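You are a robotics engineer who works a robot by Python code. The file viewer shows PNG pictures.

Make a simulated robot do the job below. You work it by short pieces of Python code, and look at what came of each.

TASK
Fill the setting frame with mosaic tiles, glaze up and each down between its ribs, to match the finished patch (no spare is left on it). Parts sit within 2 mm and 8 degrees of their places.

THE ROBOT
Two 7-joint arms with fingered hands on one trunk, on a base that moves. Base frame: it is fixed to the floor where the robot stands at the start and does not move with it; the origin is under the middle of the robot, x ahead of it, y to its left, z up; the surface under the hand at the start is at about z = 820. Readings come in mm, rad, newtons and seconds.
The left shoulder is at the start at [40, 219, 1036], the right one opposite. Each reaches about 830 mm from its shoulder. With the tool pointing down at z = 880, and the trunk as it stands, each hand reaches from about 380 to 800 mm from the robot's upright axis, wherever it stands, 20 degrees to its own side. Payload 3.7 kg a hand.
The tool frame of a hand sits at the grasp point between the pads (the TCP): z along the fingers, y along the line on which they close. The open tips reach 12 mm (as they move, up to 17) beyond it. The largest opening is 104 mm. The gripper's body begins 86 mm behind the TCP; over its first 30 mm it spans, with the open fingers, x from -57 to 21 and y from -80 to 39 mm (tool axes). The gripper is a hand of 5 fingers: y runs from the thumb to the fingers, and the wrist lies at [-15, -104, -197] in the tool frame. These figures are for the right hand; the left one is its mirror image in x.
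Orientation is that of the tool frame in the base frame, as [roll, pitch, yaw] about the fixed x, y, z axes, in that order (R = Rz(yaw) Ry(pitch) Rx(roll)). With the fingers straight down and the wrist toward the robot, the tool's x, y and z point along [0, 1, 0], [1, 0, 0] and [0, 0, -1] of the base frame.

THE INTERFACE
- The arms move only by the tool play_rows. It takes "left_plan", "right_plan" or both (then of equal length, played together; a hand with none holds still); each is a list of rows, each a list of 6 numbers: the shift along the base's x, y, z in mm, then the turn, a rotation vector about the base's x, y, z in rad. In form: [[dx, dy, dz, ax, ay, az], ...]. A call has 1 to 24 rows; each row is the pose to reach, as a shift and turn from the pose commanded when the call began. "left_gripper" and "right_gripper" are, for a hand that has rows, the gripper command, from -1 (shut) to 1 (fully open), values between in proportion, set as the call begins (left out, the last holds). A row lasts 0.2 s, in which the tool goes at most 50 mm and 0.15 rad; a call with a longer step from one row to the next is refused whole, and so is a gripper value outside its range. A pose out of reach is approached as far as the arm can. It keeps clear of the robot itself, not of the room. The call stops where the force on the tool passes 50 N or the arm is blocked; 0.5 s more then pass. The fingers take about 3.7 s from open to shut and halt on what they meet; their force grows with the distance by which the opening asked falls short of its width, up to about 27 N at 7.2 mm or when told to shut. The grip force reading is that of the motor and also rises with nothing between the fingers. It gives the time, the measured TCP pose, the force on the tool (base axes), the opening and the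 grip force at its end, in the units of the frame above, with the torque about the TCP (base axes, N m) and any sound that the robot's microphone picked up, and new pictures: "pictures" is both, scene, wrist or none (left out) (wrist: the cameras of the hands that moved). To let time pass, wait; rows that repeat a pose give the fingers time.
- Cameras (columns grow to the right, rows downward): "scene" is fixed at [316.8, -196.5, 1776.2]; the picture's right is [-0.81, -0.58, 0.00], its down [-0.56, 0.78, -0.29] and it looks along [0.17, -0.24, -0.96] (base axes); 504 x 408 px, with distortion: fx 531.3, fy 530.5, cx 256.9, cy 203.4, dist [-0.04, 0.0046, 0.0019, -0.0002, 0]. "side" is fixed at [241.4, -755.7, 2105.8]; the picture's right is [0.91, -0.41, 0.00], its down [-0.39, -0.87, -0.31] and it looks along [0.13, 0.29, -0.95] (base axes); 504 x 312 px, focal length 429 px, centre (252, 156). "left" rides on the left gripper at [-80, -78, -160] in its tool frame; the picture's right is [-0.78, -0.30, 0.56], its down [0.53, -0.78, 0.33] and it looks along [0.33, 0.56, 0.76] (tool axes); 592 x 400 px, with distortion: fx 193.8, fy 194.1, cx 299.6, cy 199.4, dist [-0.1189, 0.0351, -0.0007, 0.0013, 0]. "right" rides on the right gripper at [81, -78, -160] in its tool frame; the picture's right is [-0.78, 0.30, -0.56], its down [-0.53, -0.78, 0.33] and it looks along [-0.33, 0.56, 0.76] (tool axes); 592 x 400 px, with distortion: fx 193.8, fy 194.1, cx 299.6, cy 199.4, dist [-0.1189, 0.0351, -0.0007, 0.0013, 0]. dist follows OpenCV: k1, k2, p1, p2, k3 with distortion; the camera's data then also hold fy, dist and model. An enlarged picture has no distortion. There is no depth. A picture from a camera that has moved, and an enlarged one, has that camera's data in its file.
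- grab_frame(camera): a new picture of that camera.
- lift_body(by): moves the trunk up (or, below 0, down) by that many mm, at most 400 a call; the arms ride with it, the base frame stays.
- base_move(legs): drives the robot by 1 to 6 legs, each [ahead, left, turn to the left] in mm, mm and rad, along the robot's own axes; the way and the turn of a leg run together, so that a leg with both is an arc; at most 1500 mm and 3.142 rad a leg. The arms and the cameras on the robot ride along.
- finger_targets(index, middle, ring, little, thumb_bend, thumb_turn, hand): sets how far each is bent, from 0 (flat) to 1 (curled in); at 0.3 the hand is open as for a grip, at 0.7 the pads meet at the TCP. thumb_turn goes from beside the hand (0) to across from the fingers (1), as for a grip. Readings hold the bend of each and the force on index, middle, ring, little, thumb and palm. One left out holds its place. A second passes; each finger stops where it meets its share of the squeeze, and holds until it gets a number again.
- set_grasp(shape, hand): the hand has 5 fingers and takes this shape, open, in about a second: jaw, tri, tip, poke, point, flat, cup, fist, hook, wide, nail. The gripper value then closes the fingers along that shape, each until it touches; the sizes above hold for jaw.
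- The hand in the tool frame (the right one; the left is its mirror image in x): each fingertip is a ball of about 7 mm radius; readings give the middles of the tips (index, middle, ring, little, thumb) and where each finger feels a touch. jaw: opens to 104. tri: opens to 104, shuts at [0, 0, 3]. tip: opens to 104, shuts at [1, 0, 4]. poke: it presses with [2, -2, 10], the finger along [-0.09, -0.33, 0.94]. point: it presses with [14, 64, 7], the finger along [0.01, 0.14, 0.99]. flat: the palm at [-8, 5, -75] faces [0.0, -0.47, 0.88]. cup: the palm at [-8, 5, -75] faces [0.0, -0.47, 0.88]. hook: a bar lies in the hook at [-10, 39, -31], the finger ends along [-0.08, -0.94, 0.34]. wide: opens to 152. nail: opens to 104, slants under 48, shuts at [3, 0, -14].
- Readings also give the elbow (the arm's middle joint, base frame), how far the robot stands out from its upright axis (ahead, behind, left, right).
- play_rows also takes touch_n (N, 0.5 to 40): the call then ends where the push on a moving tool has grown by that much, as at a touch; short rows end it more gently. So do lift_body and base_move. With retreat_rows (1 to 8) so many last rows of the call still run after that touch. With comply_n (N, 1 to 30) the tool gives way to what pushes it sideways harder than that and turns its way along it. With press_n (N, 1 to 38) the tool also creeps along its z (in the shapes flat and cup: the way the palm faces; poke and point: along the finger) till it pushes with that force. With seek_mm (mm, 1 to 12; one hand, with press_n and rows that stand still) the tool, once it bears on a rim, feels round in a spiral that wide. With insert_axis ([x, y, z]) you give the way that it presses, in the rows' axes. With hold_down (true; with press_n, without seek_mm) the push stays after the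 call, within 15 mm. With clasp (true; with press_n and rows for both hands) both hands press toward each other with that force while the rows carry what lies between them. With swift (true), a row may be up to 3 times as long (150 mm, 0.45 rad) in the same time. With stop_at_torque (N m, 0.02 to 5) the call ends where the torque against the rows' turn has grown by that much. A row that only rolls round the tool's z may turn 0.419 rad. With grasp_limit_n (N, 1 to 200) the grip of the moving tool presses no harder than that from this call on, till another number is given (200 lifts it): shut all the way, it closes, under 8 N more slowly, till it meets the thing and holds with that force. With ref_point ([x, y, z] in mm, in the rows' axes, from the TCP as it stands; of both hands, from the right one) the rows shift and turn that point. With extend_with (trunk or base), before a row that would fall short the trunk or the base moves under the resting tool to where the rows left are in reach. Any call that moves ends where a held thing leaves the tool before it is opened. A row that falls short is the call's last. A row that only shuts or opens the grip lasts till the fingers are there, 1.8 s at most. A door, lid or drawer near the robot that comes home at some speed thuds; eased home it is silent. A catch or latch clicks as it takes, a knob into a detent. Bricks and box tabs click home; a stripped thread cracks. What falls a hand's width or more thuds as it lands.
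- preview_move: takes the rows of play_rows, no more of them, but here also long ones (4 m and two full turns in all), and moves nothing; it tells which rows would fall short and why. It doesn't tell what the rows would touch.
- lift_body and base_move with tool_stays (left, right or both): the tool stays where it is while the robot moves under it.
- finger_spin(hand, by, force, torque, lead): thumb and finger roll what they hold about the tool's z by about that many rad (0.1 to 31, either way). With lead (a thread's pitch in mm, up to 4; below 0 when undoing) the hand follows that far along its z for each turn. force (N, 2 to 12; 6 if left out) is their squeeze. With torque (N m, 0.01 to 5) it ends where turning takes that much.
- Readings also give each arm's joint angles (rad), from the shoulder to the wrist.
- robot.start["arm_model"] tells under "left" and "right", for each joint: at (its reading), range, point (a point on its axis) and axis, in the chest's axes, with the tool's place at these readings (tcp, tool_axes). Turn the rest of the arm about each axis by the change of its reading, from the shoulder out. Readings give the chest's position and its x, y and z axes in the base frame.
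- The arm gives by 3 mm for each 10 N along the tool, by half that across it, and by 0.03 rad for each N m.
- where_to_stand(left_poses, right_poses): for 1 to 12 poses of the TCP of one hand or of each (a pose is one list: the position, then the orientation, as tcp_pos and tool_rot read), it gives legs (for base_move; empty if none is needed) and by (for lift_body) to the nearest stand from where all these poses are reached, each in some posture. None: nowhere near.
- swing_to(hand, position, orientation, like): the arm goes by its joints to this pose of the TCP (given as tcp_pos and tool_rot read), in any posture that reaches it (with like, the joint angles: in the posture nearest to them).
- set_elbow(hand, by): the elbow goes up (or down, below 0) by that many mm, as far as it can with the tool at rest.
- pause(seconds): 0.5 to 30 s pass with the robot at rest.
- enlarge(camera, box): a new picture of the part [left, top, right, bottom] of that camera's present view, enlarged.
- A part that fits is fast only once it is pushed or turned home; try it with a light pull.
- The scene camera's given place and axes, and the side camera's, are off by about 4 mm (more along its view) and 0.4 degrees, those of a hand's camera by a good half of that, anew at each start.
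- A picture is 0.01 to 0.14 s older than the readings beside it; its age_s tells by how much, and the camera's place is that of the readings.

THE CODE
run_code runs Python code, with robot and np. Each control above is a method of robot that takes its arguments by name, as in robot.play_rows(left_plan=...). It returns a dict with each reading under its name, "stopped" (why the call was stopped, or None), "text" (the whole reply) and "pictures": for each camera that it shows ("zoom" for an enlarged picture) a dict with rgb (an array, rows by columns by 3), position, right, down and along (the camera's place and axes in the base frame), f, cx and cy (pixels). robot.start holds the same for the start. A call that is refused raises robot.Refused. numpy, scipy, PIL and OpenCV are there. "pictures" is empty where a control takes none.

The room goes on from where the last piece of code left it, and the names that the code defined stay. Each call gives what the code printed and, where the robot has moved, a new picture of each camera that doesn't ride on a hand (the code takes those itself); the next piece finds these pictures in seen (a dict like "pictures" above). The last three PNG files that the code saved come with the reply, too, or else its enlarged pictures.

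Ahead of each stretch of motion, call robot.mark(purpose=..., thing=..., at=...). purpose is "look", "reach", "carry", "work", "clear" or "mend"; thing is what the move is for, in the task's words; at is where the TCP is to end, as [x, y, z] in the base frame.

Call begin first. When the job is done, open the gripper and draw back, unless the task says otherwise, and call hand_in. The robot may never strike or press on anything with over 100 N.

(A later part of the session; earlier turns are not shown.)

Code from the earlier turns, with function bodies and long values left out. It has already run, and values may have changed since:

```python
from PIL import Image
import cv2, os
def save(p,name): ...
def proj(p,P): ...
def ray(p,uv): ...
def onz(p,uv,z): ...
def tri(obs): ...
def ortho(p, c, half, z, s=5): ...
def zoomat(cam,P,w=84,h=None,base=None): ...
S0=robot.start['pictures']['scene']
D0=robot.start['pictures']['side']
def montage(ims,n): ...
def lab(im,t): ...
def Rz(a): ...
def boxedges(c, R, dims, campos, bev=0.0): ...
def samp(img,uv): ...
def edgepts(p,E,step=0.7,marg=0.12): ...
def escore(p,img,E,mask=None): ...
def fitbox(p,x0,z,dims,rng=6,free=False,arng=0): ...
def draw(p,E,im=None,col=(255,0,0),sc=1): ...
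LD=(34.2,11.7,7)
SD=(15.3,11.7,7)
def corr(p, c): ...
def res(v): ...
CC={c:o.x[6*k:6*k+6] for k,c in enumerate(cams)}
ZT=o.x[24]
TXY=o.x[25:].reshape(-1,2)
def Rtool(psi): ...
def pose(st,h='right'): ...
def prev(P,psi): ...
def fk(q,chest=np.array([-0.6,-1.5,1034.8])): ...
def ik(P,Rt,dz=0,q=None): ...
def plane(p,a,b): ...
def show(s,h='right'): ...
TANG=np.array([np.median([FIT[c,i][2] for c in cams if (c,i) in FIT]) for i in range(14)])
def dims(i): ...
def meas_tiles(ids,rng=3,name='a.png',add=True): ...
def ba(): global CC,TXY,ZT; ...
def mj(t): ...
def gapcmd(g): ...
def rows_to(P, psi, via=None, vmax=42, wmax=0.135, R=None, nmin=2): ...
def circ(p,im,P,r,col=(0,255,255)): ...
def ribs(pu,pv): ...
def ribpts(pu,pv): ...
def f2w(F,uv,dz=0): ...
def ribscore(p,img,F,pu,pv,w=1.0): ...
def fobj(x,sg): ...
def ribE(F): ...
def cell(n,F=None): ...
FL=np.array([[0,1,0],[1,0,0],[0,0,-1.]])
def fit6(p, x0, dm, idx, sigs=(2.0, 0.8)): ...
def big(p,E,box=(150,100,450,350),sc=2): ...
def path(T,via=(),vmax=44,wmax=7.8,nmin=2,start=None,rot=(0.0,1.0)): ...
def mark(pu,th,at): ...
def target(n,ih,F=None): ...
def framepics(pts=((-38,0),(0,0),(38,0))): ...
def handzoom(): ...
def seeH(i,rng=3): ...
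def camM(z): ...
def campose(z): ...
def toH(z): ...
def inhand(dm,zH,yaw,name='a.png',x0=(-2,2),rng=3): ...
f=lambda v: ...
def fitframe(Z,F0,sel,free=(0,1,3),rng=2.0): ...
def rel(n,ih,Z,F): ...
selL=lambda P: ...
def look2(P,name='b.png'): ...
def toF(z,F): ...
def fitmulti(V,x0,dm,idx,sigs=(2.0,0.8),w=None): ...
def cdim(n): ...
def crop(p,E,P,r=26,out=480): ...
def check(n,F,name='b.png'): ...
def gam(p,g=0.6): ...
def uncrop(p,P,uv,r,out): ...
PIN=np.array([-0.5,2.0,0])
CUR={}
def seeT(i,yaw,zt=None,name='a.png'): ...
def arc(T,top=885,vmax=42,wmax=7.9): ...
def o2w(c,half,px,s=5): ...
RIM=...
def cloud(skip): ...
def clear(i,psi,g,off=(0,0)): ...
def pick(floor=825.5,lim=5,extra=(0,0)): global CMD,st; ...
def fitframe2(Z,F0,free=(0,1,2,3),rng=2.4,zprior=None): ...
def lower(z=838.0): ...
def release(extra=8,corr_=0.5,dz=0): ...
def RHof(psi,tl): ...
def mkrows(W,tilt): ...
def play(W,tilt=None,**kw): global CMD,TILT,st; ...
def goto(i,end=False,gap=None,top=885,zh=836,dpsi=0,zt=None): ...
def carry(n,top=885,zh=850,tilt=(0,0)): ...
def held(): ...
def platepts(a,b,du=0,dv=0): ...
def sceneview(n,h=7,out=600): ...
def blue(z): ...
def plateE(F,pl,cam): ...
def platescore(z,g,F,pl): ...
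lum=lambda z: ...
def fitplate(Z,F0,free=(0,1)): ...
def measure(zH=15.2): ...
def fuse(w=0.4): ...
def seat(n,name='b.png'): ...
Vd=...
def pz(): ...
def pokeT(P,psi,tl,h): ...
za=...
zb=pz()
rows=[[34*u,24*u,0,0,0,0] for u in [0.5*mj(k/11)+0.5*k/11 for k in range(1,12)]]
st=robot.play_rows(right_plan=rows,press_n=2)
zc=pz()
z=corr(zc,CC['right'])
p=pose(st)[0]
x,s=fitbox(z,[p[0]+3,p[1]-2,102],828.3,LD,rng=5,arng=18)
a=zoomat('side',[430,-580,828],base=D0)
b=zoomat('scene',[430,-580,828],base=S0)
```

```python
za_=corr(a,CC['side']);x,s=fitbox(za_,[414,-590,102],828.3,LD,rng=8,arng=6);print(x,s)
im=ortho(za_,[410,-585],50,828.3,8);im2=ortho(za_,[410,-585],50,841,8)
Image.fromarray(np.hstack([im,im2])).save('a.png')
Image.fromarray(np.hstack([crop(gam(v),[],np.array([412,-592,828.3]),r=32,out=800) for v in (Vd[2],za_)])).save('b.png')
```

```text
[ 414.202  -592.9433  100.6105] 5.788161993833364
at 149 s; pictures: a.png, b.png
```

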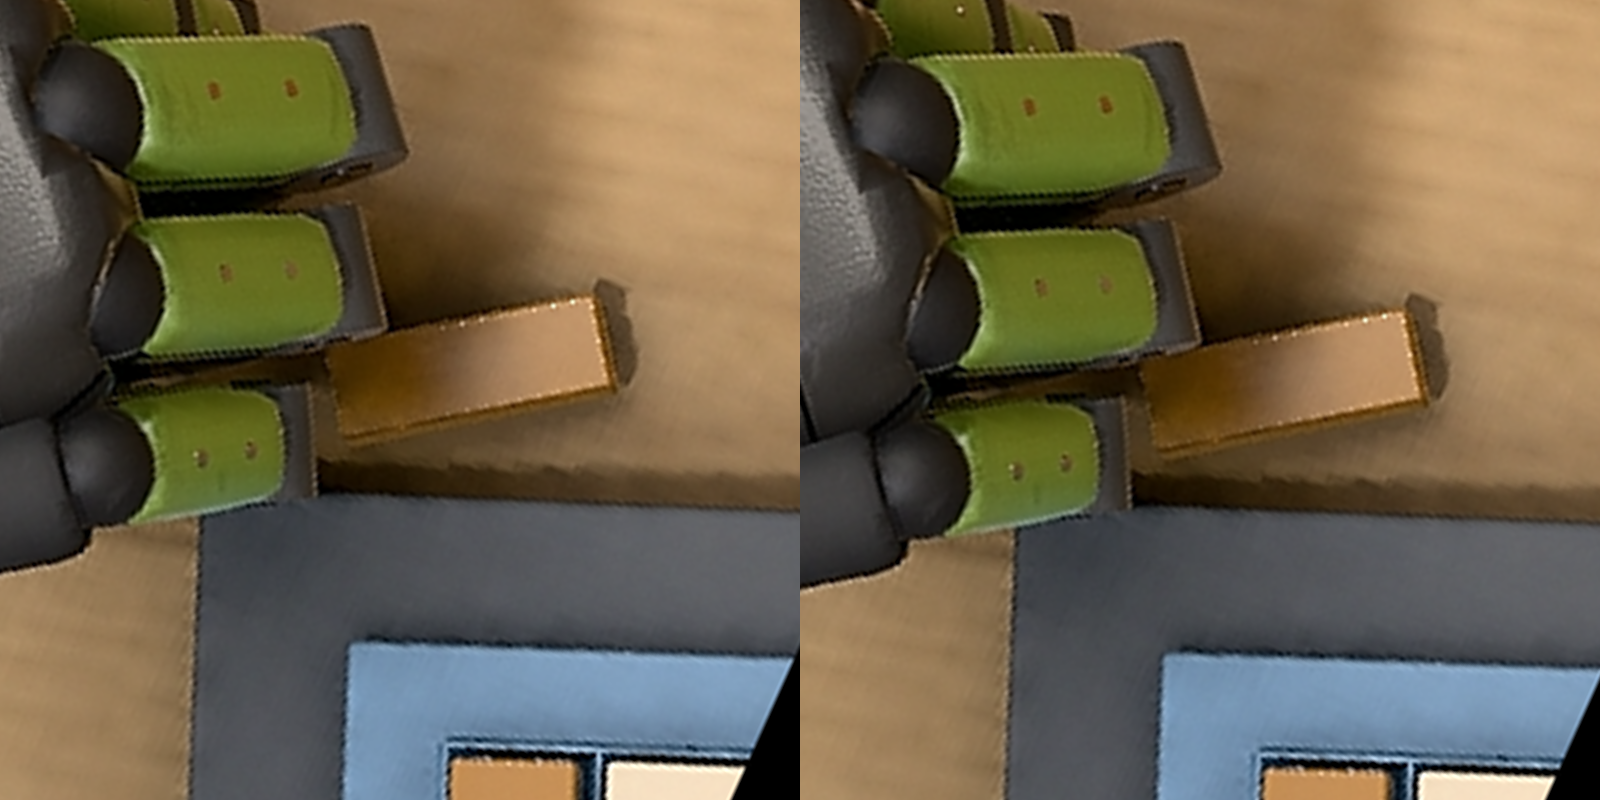

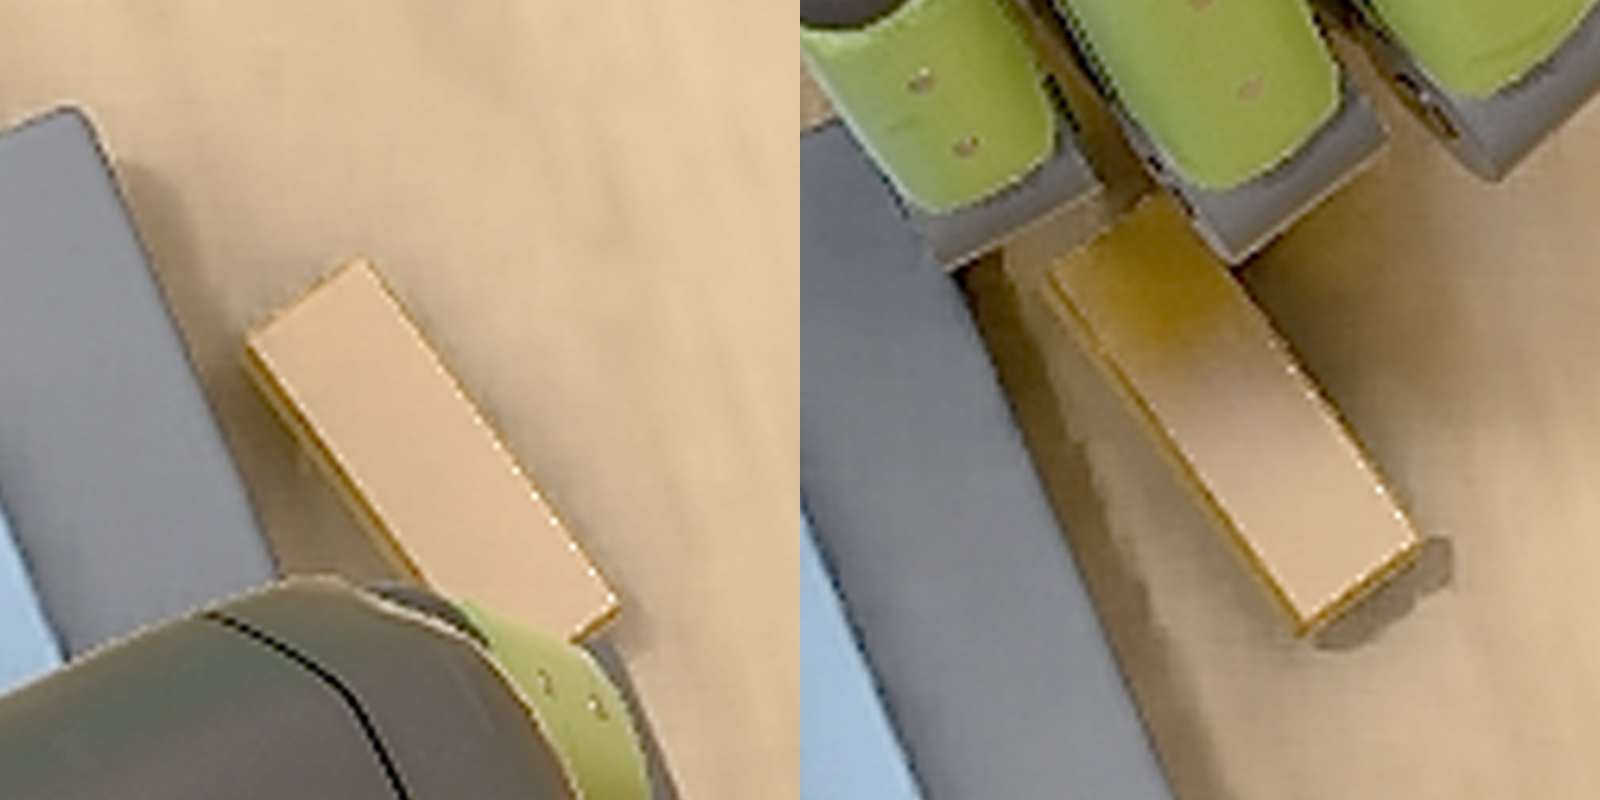

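```python
p,R=pose(st);pc=campose(zc)[0];print(p,pc)
CMD=np.r_[(p+pc)/2+[0,0.6,1.0],-70]
BALL=np.array([1.2,2.4,-3.4])
def ballT(P,psi,tl): return np.r_[np.array(P)-RHof(psi,tl)@BALL+[0,0.6,1.0],psi]
tl=np.array([15.,-6]);print(RHof(-75,tl)@[0,-20,0])
T=ballT([404.0,-596.5,836.5],-75,tl)
W=path(T,via=[CMD[:3]+[0,0,16],T[:3]+[6,0,12]],nmin=9)
tx=robot.preview_move(right_plan=mkrows(W,tl))['text'];print(tx);print(W.round(1))
if 'every row' in tx:
    play(W,tilt=tl)
    za=pz();a=zoomat('side',[410,-590,828],base=D0)
    Image.fromarray(np.hstack([big(gam(za),[],(200,87,500,399)),big(gam(a),[],(100,0,400,312))])).save('a.png')
    p,R=pose(st);print('ball',p+R@np.array(st['right_fingertips'][0]),campose(za)[0]+R@FL@BALL)
```

```text
[ 446.3 -566.4  831.7] [ 446.1497 -568.726   831.1745]
[-19.3527  -4.6254   2.0193]
every row is in reach
right fingertips at the last pose, as now bent (base frame): [[404.0, -595.0, 836.0], [393.0, -580.0, 885.0], [377.0, -579.0, 893.0], [365.0, -579.0, 901.0], [407.0, -579.0, 878.0]]
[[ 445.6 -567.4  835.7  -70.2]
 [ 443.1 -569.2  839.7  -70.6]
 [ 437.9 -572.8  843.4  -71.3]
 [ 430.4 -577.8  846.2  -72.1]
 [ 421.8 -583.5  847.5  -72.9]
 [ 413.6 -588.6  847.2  -73.7]
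 [ 407.2 -592.2  845.5  -74.4]
 [ 403.3 -594.   843.1  -74.8]
 [ 401.5 -594.4  840.7  -75. ]]
t 151.1 stop None | cmd [ 401.5 -594.4  840.7  -75. ] err [-0.5 -0.6 -0.7 -0.1] tilt [-0.032 -0.271] gap 0.0 grip 0.0 F [0.1, 0.1, -0.6] ff [0.3, 0.0, 0.0, 0.0, 0.0, 0.0]
    tips [1.9, -0.1, 2.9] [6.2, -2.9, -40.7] touch None q [ 0.97  1.47 -1.03  1.86  0.61 -1.71  1.61]
ball [ 402.7199 -595.2514  836.9985] [ 403.4871 -596.4969  835.3325]
at 151 s; pictures: scene, side, a.png
```

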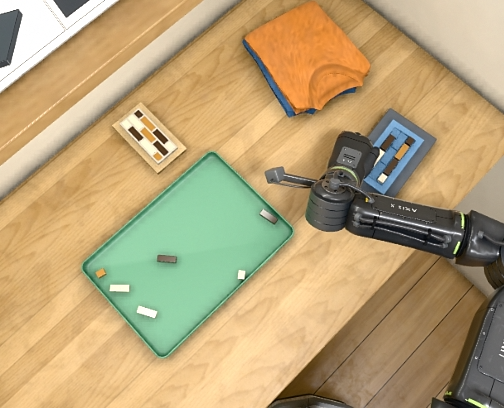

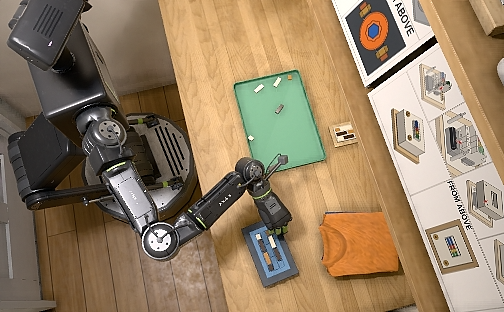

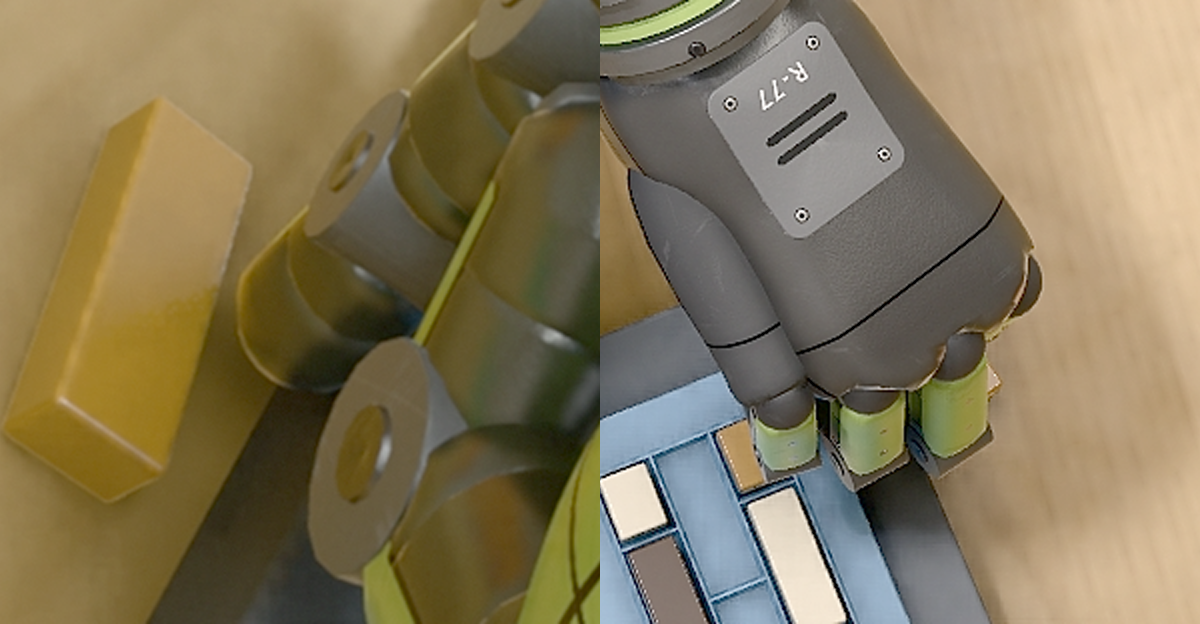

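```python
def tile_ball(z0,x0,zt,dm,rng=4,arng=12,name='a.png'):
    z=corr(z0,CC['right']);p,R=campose(z0);b=p+R@FL@BALL;x,s=fitbox(z,x0,zt,dm,rng=rng,arng=arng)
    print('tile',x.round(1),round(s,1),'ball',b.round(1),'ball in tile axes',(Rz(np.radians(x[2])).T@(b-[x[0],x[1],zt])).round(1))
    q=gam(z);q['rgb']=np.ascontiguousarray(q['rgb']);circ(z,q['rgb'],b,6.7)
    Image.fromarray(big(q,boxedges(np.array([x[0],x[1],zt]),Rz(np.radians(x[2])),dm,z['position']),(150,87,500,399))).save(name);return x,b
x,b=tile_ball(za,[414.3,-592.5,100.6],827.2,LD,name='b.png')
W=[CMD+[dx,dy,dz,0] for dx,dy,dz in((.2,.3,-1.5),(.5,.6,-3),(1,.9,-4),(2,1.2,-4.8),(3.5,1.6,-5.6),(5.5,2.1,-6.3),(7.5,2.6,-6.8),(9,3,-7))]
play(W,touch_n=4)
x,b=tile_ball(pz(),[421,-591,104],827.2,LD,rng=5)
```

```text
tile [ 414.3 -594.7  100.8] 3.5 ball [ 403.5 -596.5  835.3] ball in tile axes [ 0.2 11.   8.1]
t 153.0 stop None | cmd [ 410.5 -591.4  833.7  -75. ] err [-0.9 -0.5 -1.  -0.1] tilt [-0.032 -0.271] gap 0.0 grip 0.0 F [0.4, -0.5, -0.3] ff [0.0, 0.0, 0.0, 0.1, 0.1, 0.1]
    tips [2.2, 0.1, 2.8] [6.2, -2.9, -40.7] touch None q [ 0.96  1.44 -1.03  1.83  0.59 -1.71  1.61]
tile [ 424.7 -593.4  101.2] 3.2 ball [ 412.5 -593.9  829.1] ball in tile axes [ 1.9 12.   1.9]
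at 153 s; pictures: scene, side, b.png, a.png
```

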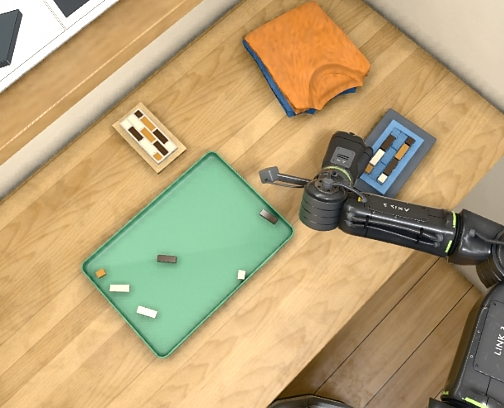

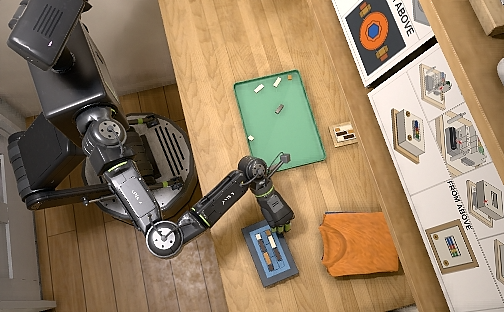

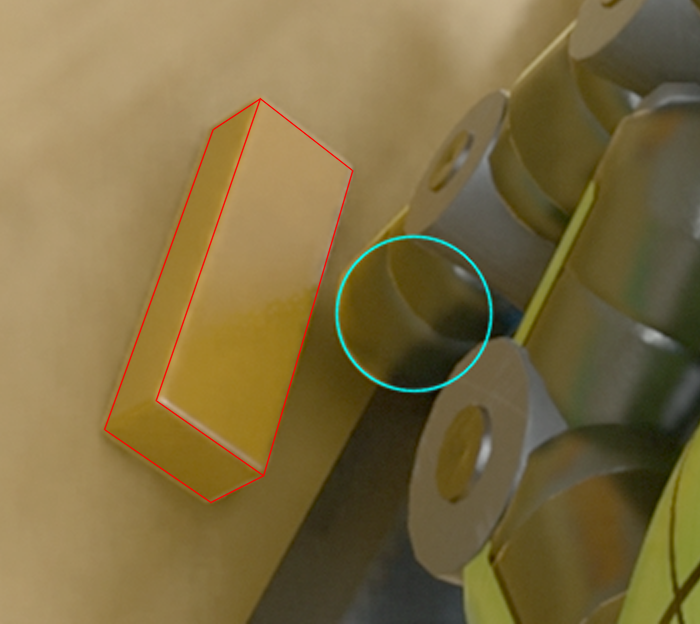

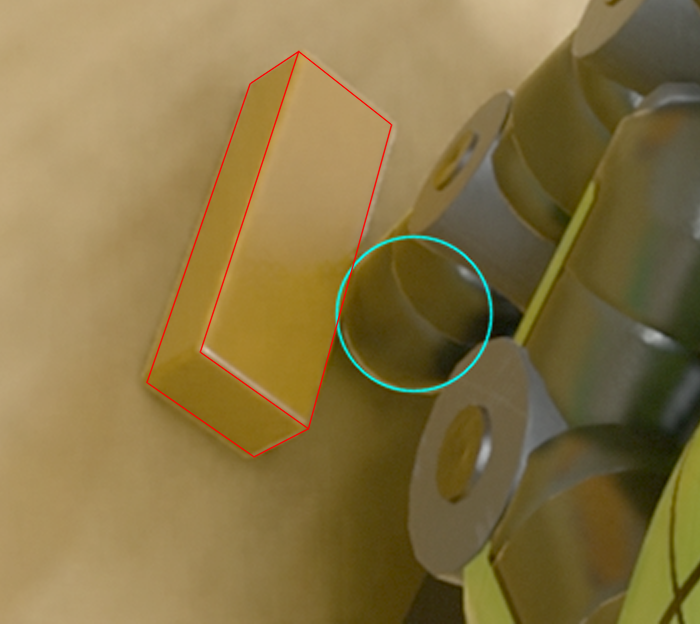

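```python
play([CMD+[9*u,0.9*u,-0.5*u,0] for u in(.15,.45,.8,1)])
x,b=tile_ball(pz(),[433.5,-592,100],827.2,LD,rng=4)
TXY[2]=x[:2]+[0,1];TANG[2]=x[2]
a_,b_=RIM[0];sdir=(a_-b_)/np.linalg.norm(a_-b_);ndir=np.array([sdir[1],-sdir[0]]);n10=(TXY[10]-a_)@ndir-2;print('tile 10 from rim face',n10,sdir,ndir)
def simpush(pathpts,mu,c):
    pos=np.array([0,n10]);th=np.radians(-38.4);h=np.array([7.65,5.85]);out=[]
    for a,b in zip(pathpts[:-1],pathpts[1:]):
        a=np.array(a,float);b=np.array(b,float);N=int(np.linalg.norm(b-a)/.05);v=(b-a)/N
        for k in range(N):
            q=a+v*k;R=Rz(th)[:2,:2];l=R.T@(q-pos);cp=np.clip(l,-h,h);d=np.linalg.norm(l-cp)
            if d>6.5: continue
            n=R@(cp-l)/d
            if v@n<=0: continue
            r=R@cp;J=np.array([-r[1],r[0]]);M=np.eye(2)+np.outer(J,J)/c**2;f=np.linalg.solve(M,v);t=np.array([-n[1],n[0]])
            if abs(f@t)>mu*(f@n): f=n+np.sign(f@t)*mu*t;f=f*(v@n)/(n@M@f)
            pos=pos+f;th+=J@f/c**2
        out.append([*pos.round(1),round(np.degrees(th))])
    return np.array(out)
for ang in(30,45,60):
    pts=[(-19,8),(-15.3,8)]+[(-15.3+L*np.cos(np.radians(ang)),8+L*np.sin(np.radians(ang))) for L in(8,12,16,20)]
    for mu in(.3,1):
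        for c in(5.5,9.6): print(ang,mu,c,simpush(pts,mu,c)[1:].tolist())
```

```text
t 154.3 stop None | cmd [ 419.5 -590.5  833.2  -75. ] err [-1.2  0.2 -1.4 -0.1] tilt [-0.032 -0.271] gap 0.0 grip 0.1 F [-0.2, -0.3, 0.4] ff [0.0, 0.1, 0.0, 0.0, 0.0, 0.0]
    tips [2.2, 0.1, 2.8] [6.2, -2.9, -40.7] touch None q [ 0.97  1.4  -1.03  1.8   0.57 -1.72  1.6 ]
tile [ 434.  -590.3   98.3] 3.4 ball [ 421.6 -590.7  828. ] ball in tile axes [ 1.3 12.3  0.8]
tile 10 from rim face 12.04434526477769 [0.1688 0.9857] [ 0.9857 -0.1688]
30 0.3 5.5 [[4.4, 13.4, -68.0], [7.6, 13.9, -81.0], [10.8, 14.5, -94.0], [13.9, 14.8, -105.0]]
30 0.3 9.6 [[5.2, 14.2, -55.0], [8.4, 15.2, -62.0], [11.6, 16.2, -71.0], [14.7, 17.2, -79.0]]
30 1 5.5 [[5.7, 12.2, -60.0], [8.3, 12.2, -75.0], [10.7, 12.3, -92.0], [13.2, 12.6, -111.0]]
30 1 9.6 [[6.1, 13.5, -52.0], [9.2, 14.2, -60.0], [12.1, 14.9, -70.0], [15.0, 15.7, -80.0]]
45 0.3 5.5 [[3.6, 13.2, -70.0], [5.6, 13.9, -89.0], [7.5, 14.3, -104.0], [8.8, 14.2, -114.0]]
45 0.3 9.6 [[4.7, 14.3, -56.0], [6.9, 15.6, -67.0], [9.1, 16.9, -78.0], [11.3, 17.9, -88.0]]
45 1 5.5 [[4.1, 12.8, -67.0], [5.8, 13.4, -85.0], [7.4, 14.2, -105.0], [8.8, 14.8, -120.0]]
45 1 9.6 [[4.7, 14.3, -56.0], [6.9, 15.6, -67.0], [9.1, 17.0, -78.0], [11.2, 18.6, -89.0]]
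60 0.3 5.5 [[2.4, 13.4, -70.0], [3.4, 13.9, -86.0], [4.2, 14.2, -97.0], [4.6, 14.2, -104.0]]
60 0.3 9.6 [[3.0, 15.0, -59.0], [4.6, 16.4, -70.0], [6.1, 17.4, -79.0], [7.4, 18.0, -87.0]]
60 1 5.5 [[2.3, 13.4, -70.0], [3.1, 14.4, -89.0], [3.9, 15.1, -102.0], [4.3, 15.3, -109.0]]
60 1 9.6 [[3.0, 15.0, -59.0], [4.3, 16.8, -71.0], [5.6, 18.8, -82.0], [6.9, 20.3, -91.0]]
at 154 s; pictures: scene, side, a.png
```

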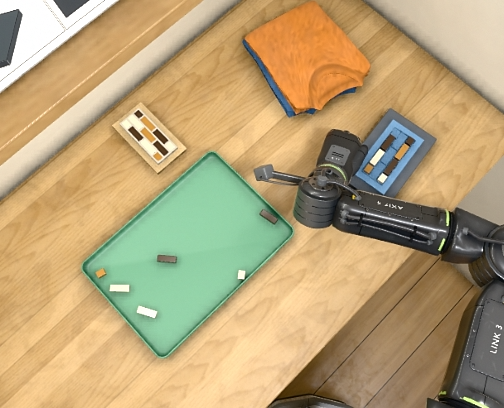

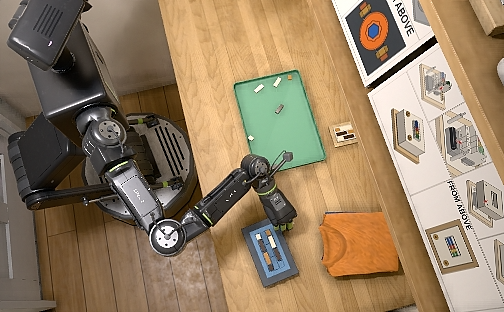

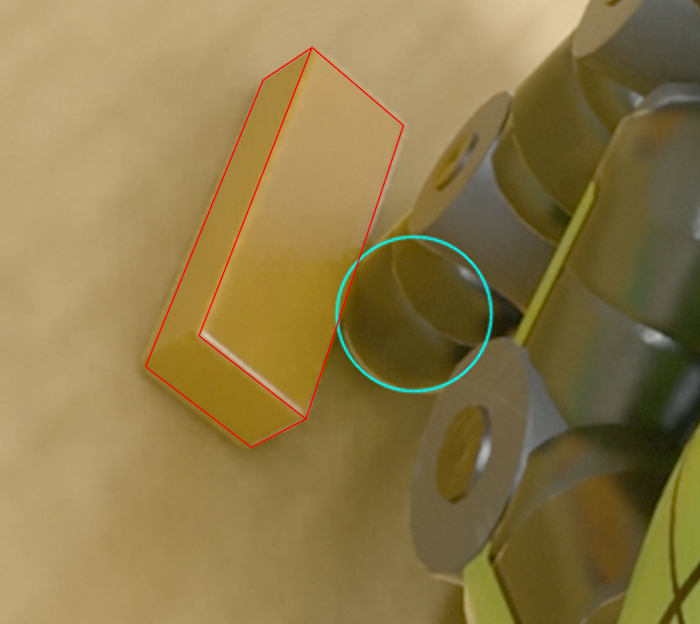

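```python
O10=TXY[10]-n10*ndir
def sn(s,n): return O10+s*sdir+n*ndir
tl=np.array([12.,-4]);T=ballT([*sn(-20,9.5),843],-35,tl)
mark('reach','small cream mosaic tile at the rim',[T[0],T[1],T[2]-9])
S=CMD.copy();CMD[0]-=1.0;W=arc(T,top=895);CMD=S
tx=robot.preview_move(right_plan=mkrows(W,tl))['text'];print(tx)
if 'every row' in tx:
    play(W,tilt=tl);za=pz()
    x,b=tile_ball(za,[*TXY[10],TANG[10]],ZT,SD,rng=3,arng=0);v=b[:2]-x[:2];print('ball s,n',v@sdir,v@ndir+n10)
```

```text
every row is in reach
right fingertips at the last pose, as now bent (base frame): [[427.0, -323.0, 843.0], [410.0, -321.0, 892.0], [398.0, -331.0, 900.0], [389.0, -339.0, 907.0], [421.0, -311.0, 885.0]]
t 157.5 stop None | cmd [ 425.6 -323.9  847.2  -35. ] err [-0.8 -1.3 -1.   0.2] tilt [ 0.127 -0.175] gap 0.0 grip 0.0 F [-0.4, 0.5, 0.0] ff [0.1, 0.1, 0.1, 0.1, 0.1, 0.0]
    tips [2.2, 0.1, 2.8] [6.2, -2.9, -40.7] touch None q [ 1.12  1.16 -1.15  2.37  0.59 -1.87  1.56]
tile [ 433.4 -306.3  -60.2] 5.3 ball [ 426.7 -325.5  842.7] ball in tile axes [ 13.4 -15.4  10.3]
ball s,n -20.094268684294924 8.713447007242815
at 158 s; pictures: scene, side, a.png
```

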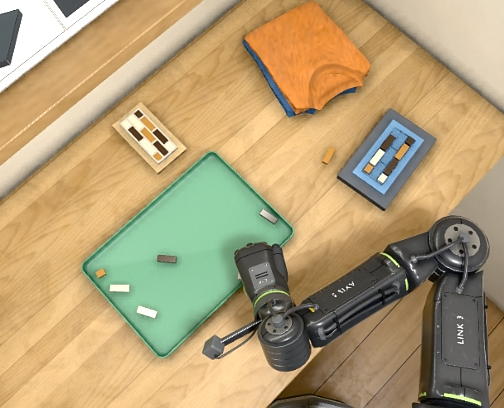

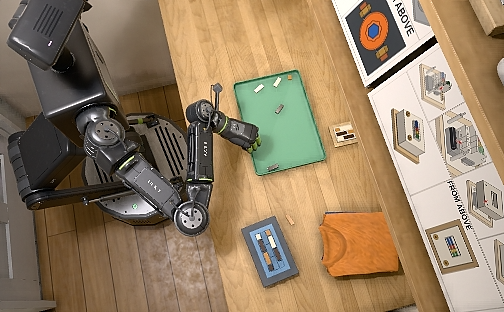

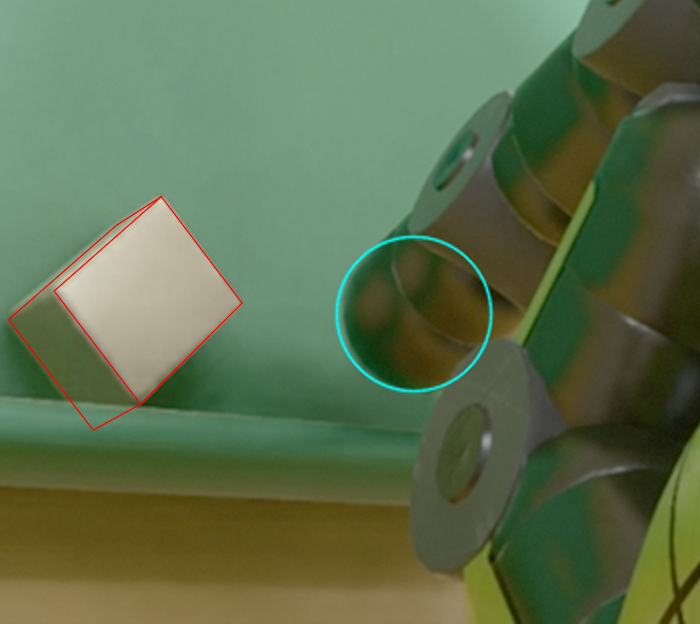

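```python
s0,n0=v@sdir,v@ndir+n10;C0=CMD.copy();ca,sa=np.cos(np.radians(48)),np.sin(np.radians(48))
def w10(s,n,dz): return C0+np.r_[(s-s0)*sdir+(n-n0)*ndir,dz,0]
W=[w10(-20,8.6,-2),w10(-19.6,8.3,-5),w10(-19,8.1,-7.5),w10(-17.5,8,-8.7),w10(-15.3,8,-8.8)]+[w10(-15.3+L*ca,8+L*sa,-8.8) for L in(3,6.5,10,13)]
mark('work','small cream mosaic tile at the rim',W[-1])
play(W,touch_n=4)
x,b=tile_ball(pz(),[*sn(6.5,15),TANG[10]-40],ZT,SD,rng=4,arng=18);v=x[:2]-O10;print('tile s,n',v@sdir,v@ndir,'turned',x[2]-TANG[10])
```

```text
t 159.7 stop None | cmd [ 436.7 -312.1  838.4  -35. ] err [-0.8 -1.2 -2.2  0.2] tilt [ 0.129 -0.173] gap 0.0 grip 0.0 F [-0.1, -0.2, -1.1] ff [0.0, 0.0, 0.2, 0.0, 0.1, 0.0]
    tips [2.2, 0.1, 2.8] [6.2, -2.9, -40.7] touch None q [ 1.11  1.09 -1.16  2.33  0.55 -1.88  1.57]
tile [ 442.7 -300.9 -127. ] 3.3 ball [ 439.4 -312.4  833.4] ball in tile axes [11.1  4.3  0.9]
tile s,n 5.04201183506795 19.6535013107819 turned -65.69366236309108
at 160 s; pictures: scene, side, a.png
```

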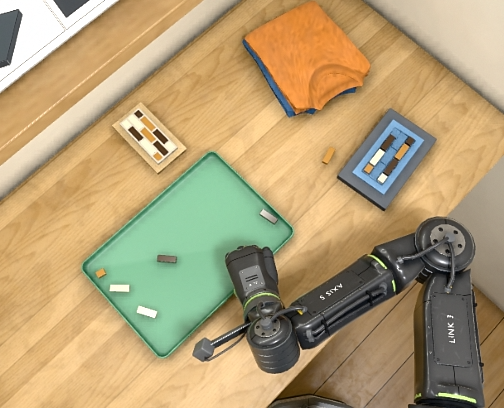

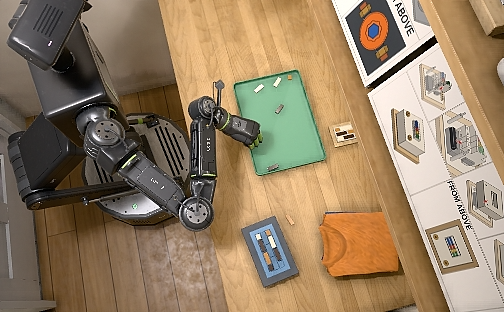

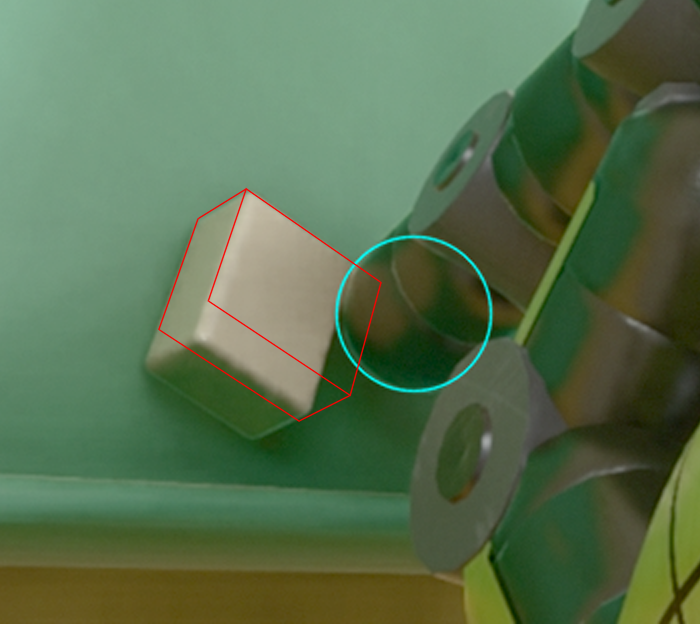

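```python
x,b=tile_ball(pz(),[*sn(6.5,16),TANG[10]+25],ZT,SD,rng=4,arng=6);v=x[:2]-O10;print('tile s,n',v@sdir,v@ndir,'turned',x[2]-TANG[10])
dv=np.cos(np.radians(55))*sdir+np.sin(np.radians(55))*ndir
play([CMD+np.r_[dv*L,0,0] for L in(2,5,8,10)])
x,b=tile_ball(pz(),[*sn(11,20),TANG[10]+50],ZT,SD,rng=4,arng=18);v=x[:2]-O10;print('tile s,n',v@sdir,v@ndir,'turned',x[2]-TANG[10])
```

```text
tile [ 442.1 -298.5  -36.7] 5.0 ball [ 439.4 -312.4  833.4] ball in tile axes [  6.1 -12.8   0.9]
tile s,n 7.357440651080604 18.719828149963604 turned 24.58091104488434
t 160.9 stop None | cmd [ 445.8 -307.9  838.4  -35. ] err [-0.7 -0.2 -0.8  0.2] tilt [ 0.129 -0.173] gap 0.0 grip 0.0 F [0.2, 0.2, -1.0] ff [0.1, 0.1, 0.0, 0.0, 0.0, 0.0]
    tips [2.2, 0.1, 2.8] [6.2, -2.9, -40.7] touch None q [ 1.12  1.06 -1.16  2.3   0.55 -1.88  1.56]
tile [ 445.1 -293.3  -22.2] 5.2 ball [ 447.8 -308.6  833.3] ball in tile axes [  8.4 -13.2   0.8]
tile s,n 12.972278973964878 20.720277695230717 turned 39.145832488714404
at 161 s; pictures: scene, side, a.png
```

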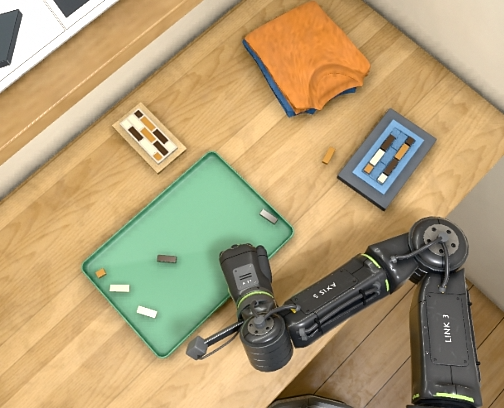

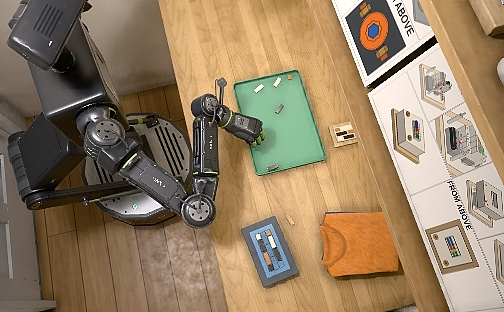

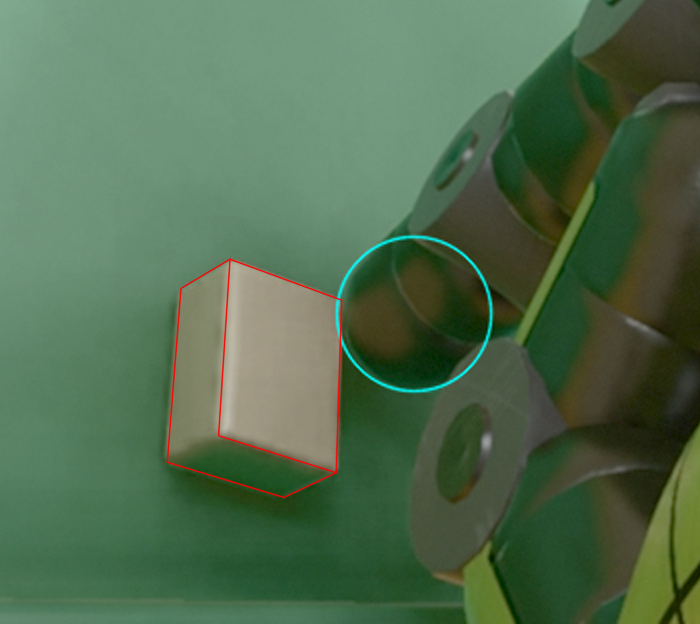

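```python
TXY[10]=x[:2]+[0.6,0.8];TANG[10]=x[2];psi=TANG[10]+90+3.5;print(clear(10,psi,22))
CUR.update(i=10,yaw=86.5,end=False)
t=np.r_[TXY[10],0]-Rz(np.radians(psi))@PIN
mark('reach','small cream mosaic tile',[t[0],t[1],817])
W=path([t[0]-1,t[1]+1,862,psi],via=[CMD[:3]+[1,-3,30]],rot=(0.12,1))
tx=robot.preview_move(right_plan=mkrows(W,np.zeros(2)))['text'];print(tx,len(W),abs(np.diff(W[:,3])).max())
W=arc([t[0]-1,t[1]+1,862,psi],top=872,wmax=7.5);W[:,2]=np.maximum(W[:,2],np.minimum(CMD[2]+4*np.arange(1,len(W)+1),862));print(len(W),W[:5].round(1))
tx=robot.preview_move(right_plan=mkrows(W,np.zeros(2)))['text'];print(tx)
if 'every row' in tx:
    play(W,tilt=(0,0))
    st=robot.set_grasp(shape='nail',hand='right')
    play(path([CMD[0],CMD[1],853,psi],nmin=10),right_gripper=gapcmd(22.2),grasp_limit_n=200)
    if st['right_finger_gap']<50: play(path([CMD[0],CMD[1],836,psi],nmin=5));seeT(10,86.5)
```

```text
[np.float64(16.4), np.float64(5.9)]
every row is in reach
right fingertips at the last pose, as now bent (base frame): [[444.0, -291.0, 858.0], [453.0, -298.0, 908.0], [468.0, -306.0, 916.0], [479.0, -311.0, 923.0], [440.0, -293.0, 902.0]] 24 7.547164095964796
21 [[ 445.8 -307.9  842.4  -35. ]
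 [ 445.8 -307.9  846.4  -35. ]
 [ 445.8 -307.9  850.4  -32.2]
 [ 445.8 -307.9  854.4  -28.6]
 [ 445.8 -307.9  858.4  -24. ]]
every row is in reach
right fingertips at the last pose, as now bent (base frame): [[444.0, -291.0, 858.0], [453.0, -298.0, 908.0], [468.0, -306.0, 916.0], [479.0, -311.0, 923.0], [440.0, -293.0, 902.0]]
t 165.4 stop None | cmd [ 446.7 -291.6  862.    71.3] err [-0.1 -0.8 -2.  -0.1] tilt [-0.005  0.   ] gap 0.0 grip 0.0 F [-0.5, 0.0, -0.3] ff [0.0, 0.0, 0.0, 0.1, 0.0, 0.1]
    tips [2.2, 0.1, 2.8] [6.2, -2.9, -40.7] touch None q [ 1.19  1.21 -1.02  1.74  1.92 -1.31 -0.77]
t 170.1 stop None | cmd [ 446.7 -291.6  853.    71.3] err [-0.5 -1.6 -2.2 -0.2] tilt [-0.004 -0.   ] gap 22.1 grip 0.0 F [-0.2, -1.0, 0.1] ff [0.0, 0.1, 0.1, 0.0, 0.1, 0.1]
    tips [2.0, 18.8, -13.8] [1.7, -18.7, -14.7] touch None q [ 1.17  1.22 -1.03  1.74  1.91 -1.28 -0.78]
t 171.4 stop None | cmd [ 446.7 -291.6  836.    71.3] err [-1.2 -2.9 -2.  -0.2] tilt [-0.004 -0.   ] gap 22.1 grip 0.1 F [-0.9, 0.5, 0.4] ff [0.0, 0.1, 0.0, 0.1, 0.0, 0.1]
    tips [2.0, 18.8, -13.8] [1.7, -18.7, -14.7] touch None q [ 1.13  1.22 -1.03  1.74  1.9  -1.25 -0.81]
tile in hand frame [ 0.2   1.57 86.92] 5.5
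at 171 s; pictures: scene, side, a.png
```

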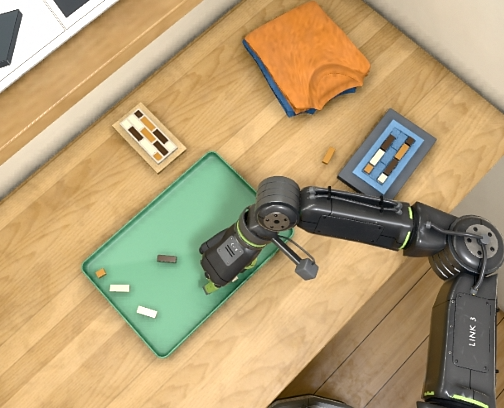

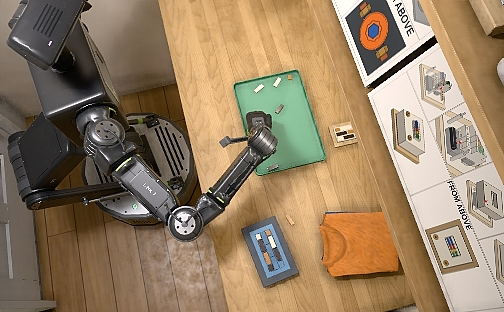

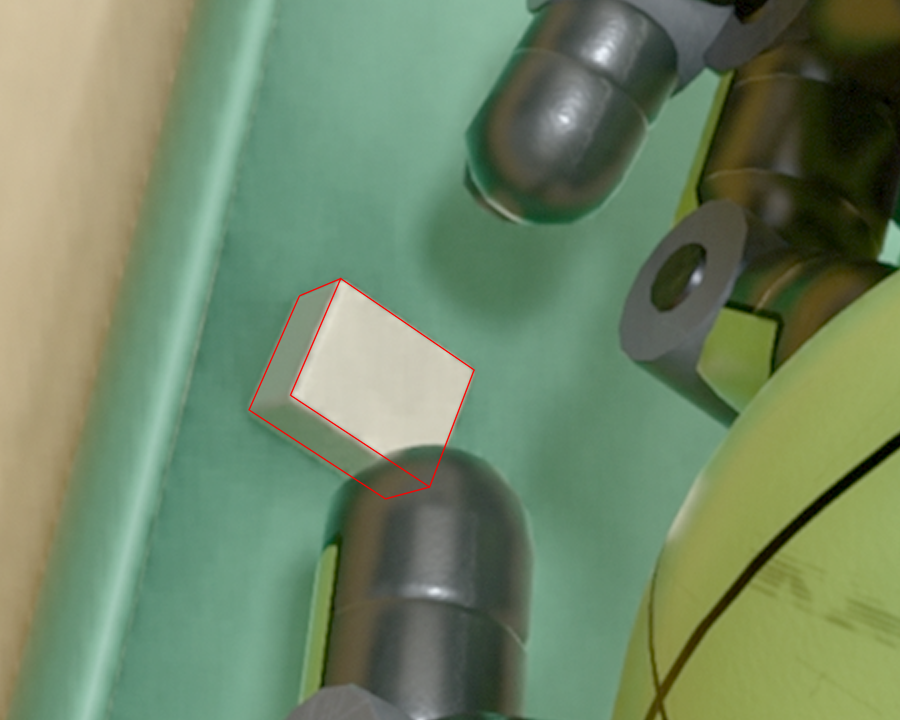

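```python
CMD[:3]+=[-0.9,-0.9,-0.9]
if pick() and held(): os.replace('a.png','c.png');CUR['ih'][3]=91;carry('a4',top=884,tilt=(-3,0))
```

```text
t 172.7 stop None | cmd [ 446.4 -292.   817.8   71.3] err [-0.3 -0.3  0.1 -0.2] tilt [-0.004 -0.   ] gap 22.1 grip 0.0 F [-0.3, -0.2, -0.1] ff [0.7, 0.0, 0.0, 0.0, 0.1, 0.1]
    tips [2.0, 18.8, -13.8] [1.7, -18.7, -14.7] touch [[6.5, 14.2, -7.1], None, None, None, None] q [ 1.09  1.21 -1.04  1.74  1.88 -1.21 -0.83]
press [447.3, -293.0, 816.0] [0.9, 0.2, 5.4] [4.2, 0.0, 0.0, 0.0, 0.9, 0.0] [[6.5, 14.7, -6.7], None, None, None, [1.9, -19.0, -7.6]]
shut 175.2 [447.1, -292.1, 815.2] [-0.8, 0.7, 3.1] 9.2 [7.3, 0.0, 0.1, 0.0, 4.3, 0.0] [[4.2, 9.9, -9.3], None, None, None, [2.7, -8.5, -15.1]]
inhand [-0.13  2.11 15.2  90.    0.    0.  ] 4.72 [ 0.06  2.33 15.2  88.48  2.66  3.24] 4.81
t 179.6 stop None | cmd [ 353.1 -699.   850.    -3.3] err [-0.4 -0.4 -2.   0.3] tilt [-0.059  0.008] gap 8.7 grip 5.3 F [0.0, 0.4, -0.4] ff [3.9, 0.0, 0.0, 0.0, 4.0, 0.0]
    tips [4.6, 9.3, -13.8] [2.1, -13.0, -15.3] touch [[2.6, 5.3, -13.1], None, None, None, [3.3, -6.6, -15.1]] q [ 1.02  1.72 -1.1   1.14  1.99 -1.03 -0.6 ]
frame score 0.196 355 free z [ 338.95 -648.33  845.26  -92.31]
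inhand [-0.41  2.38 15.2  91.94  0.    0.  ] 4.99 [ 0.   2.6 15.2 89.5  3.2  6.2] 5.15
F [ 339.38 -648.17  844.4   -92.3 ] to go [  0.71   0.23 -10.72] turn -1.2 camTCP-CMD [-1.1  0.3 -3.1]
F [ 339.36 -648.5   845.07  -92.21] to go [  0.77  -0.08 -10.05] turn -1.1 camTCP-CMD [-1.1  0.3 -3.1]
scene: tile off (u right, v far) [-0.48 -0.97] yaw 2.2 7.3
at 180 s; pictures: scene, side, c.png, a.png
```

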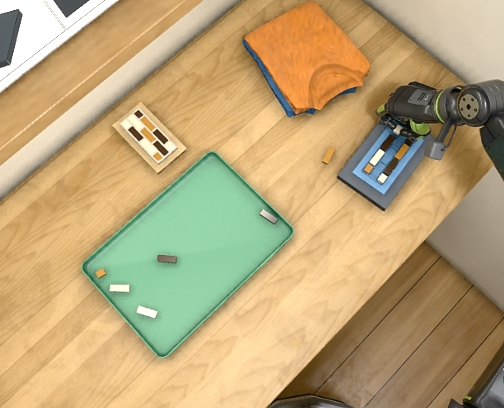

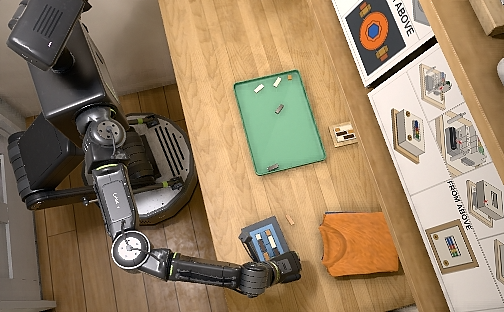

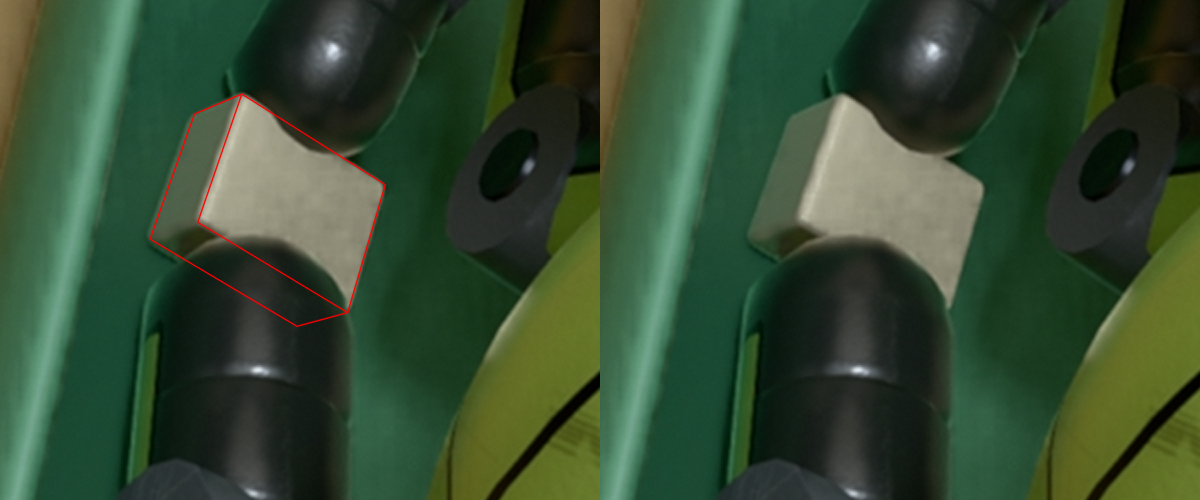

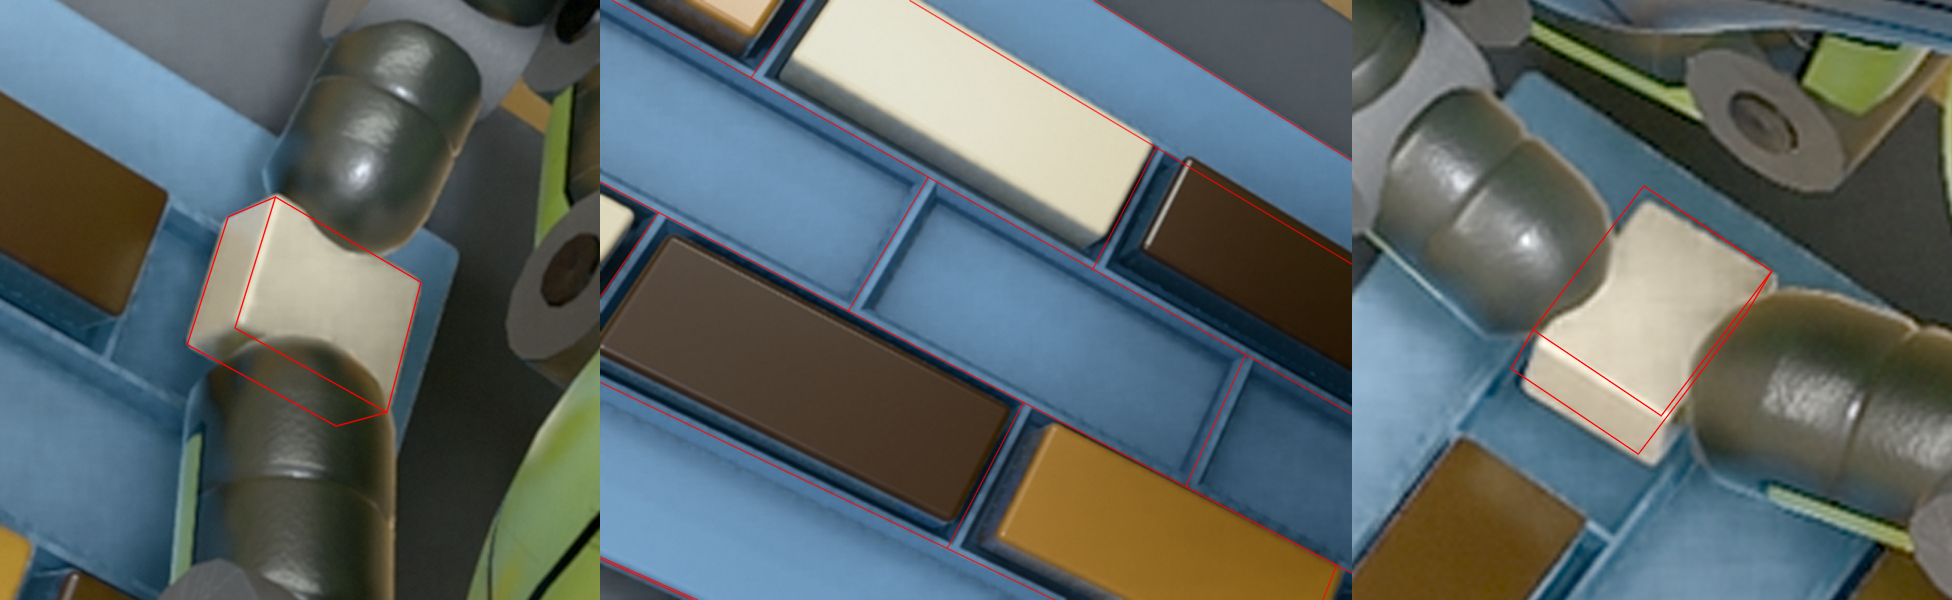

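```python
fuse(0.3);CUR['d'][0]-=0.45;lower(839.9)
if fuse(0.3) and np.abs(CUR['d'][:2]).max()<0.85: release(7,corr_=0.3,dz=0.7)
```

```text
fused [  0.8   -0.07 -10.48  -1.15] True
t 180.8 stop None | cmd [ 353.4 -699.   839.9   -4.5] err [ 0.3 -0.6 -1.4  0.1] tilt [-0.06   0.009] gap 8.7 grip 4.7 F [0.3, -0.2, 0.3] ff [3.9, 0.0, 0.0, 0.0, 3.9, 0.1]
    tips [4.6, 9.3, -13.8] [2.1, -13.0, -15.3] touch [[2.0, 4.9, -13.2], None, None, None, [2.5, -6.8, -15.3]] q [ 1.01  1.72 -1.12  1.15  2.   -0.99 -0.57]
frame score 0.190 415 free z [ 339.34 -648.86  845.96  -92.35]
inhand [-0.32  2.32 15.2  92.65  0.    0.  ] 4.6 [-0.1  2.6 15.2 90.2  3.   4.4] 4.75
F [ 339.43 -648.82  845.7   -92.36] to go [-0.55 -0.02 -0.62] turn -0.6 camTCP-CMD [-0.3  0.  -1.8]
F [ 339.7  -649.04  845.86  -92.37] to go [-0.3  -0.24 -0.46] turn -0.6 camTCP-CMD [-0.3  0.  -1.8]
scene: tile off (u right, v far) [-0.31 -0.09] yaw 1.1 6.8
fused [-0.3  -0.17 -0.56 -0.6 ] True
t 182.0 stop None | cmd [ 353.3 -699.1  840.6   -4.5] err [ 0.4 -0.7 -0.7  0.1] tilt [-0.06   0.009] gap 18.5 grip 0.1 F [-0.1, -0.3, 0.0] ff [0.0, 0.1, 0.0, 0.0, 0.4, 0.1]
    tips [3.1, 16.6, -13.8] [2.5, -17.0, -15.2] touch [None, None, None, None, [0.0, -26.3, -9.0]] q [ 1.01  1.72 -1.12  1.15  1.99 -1.   -0.57]
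at 182 s; pictures: scene, side, a.png, b.png
```

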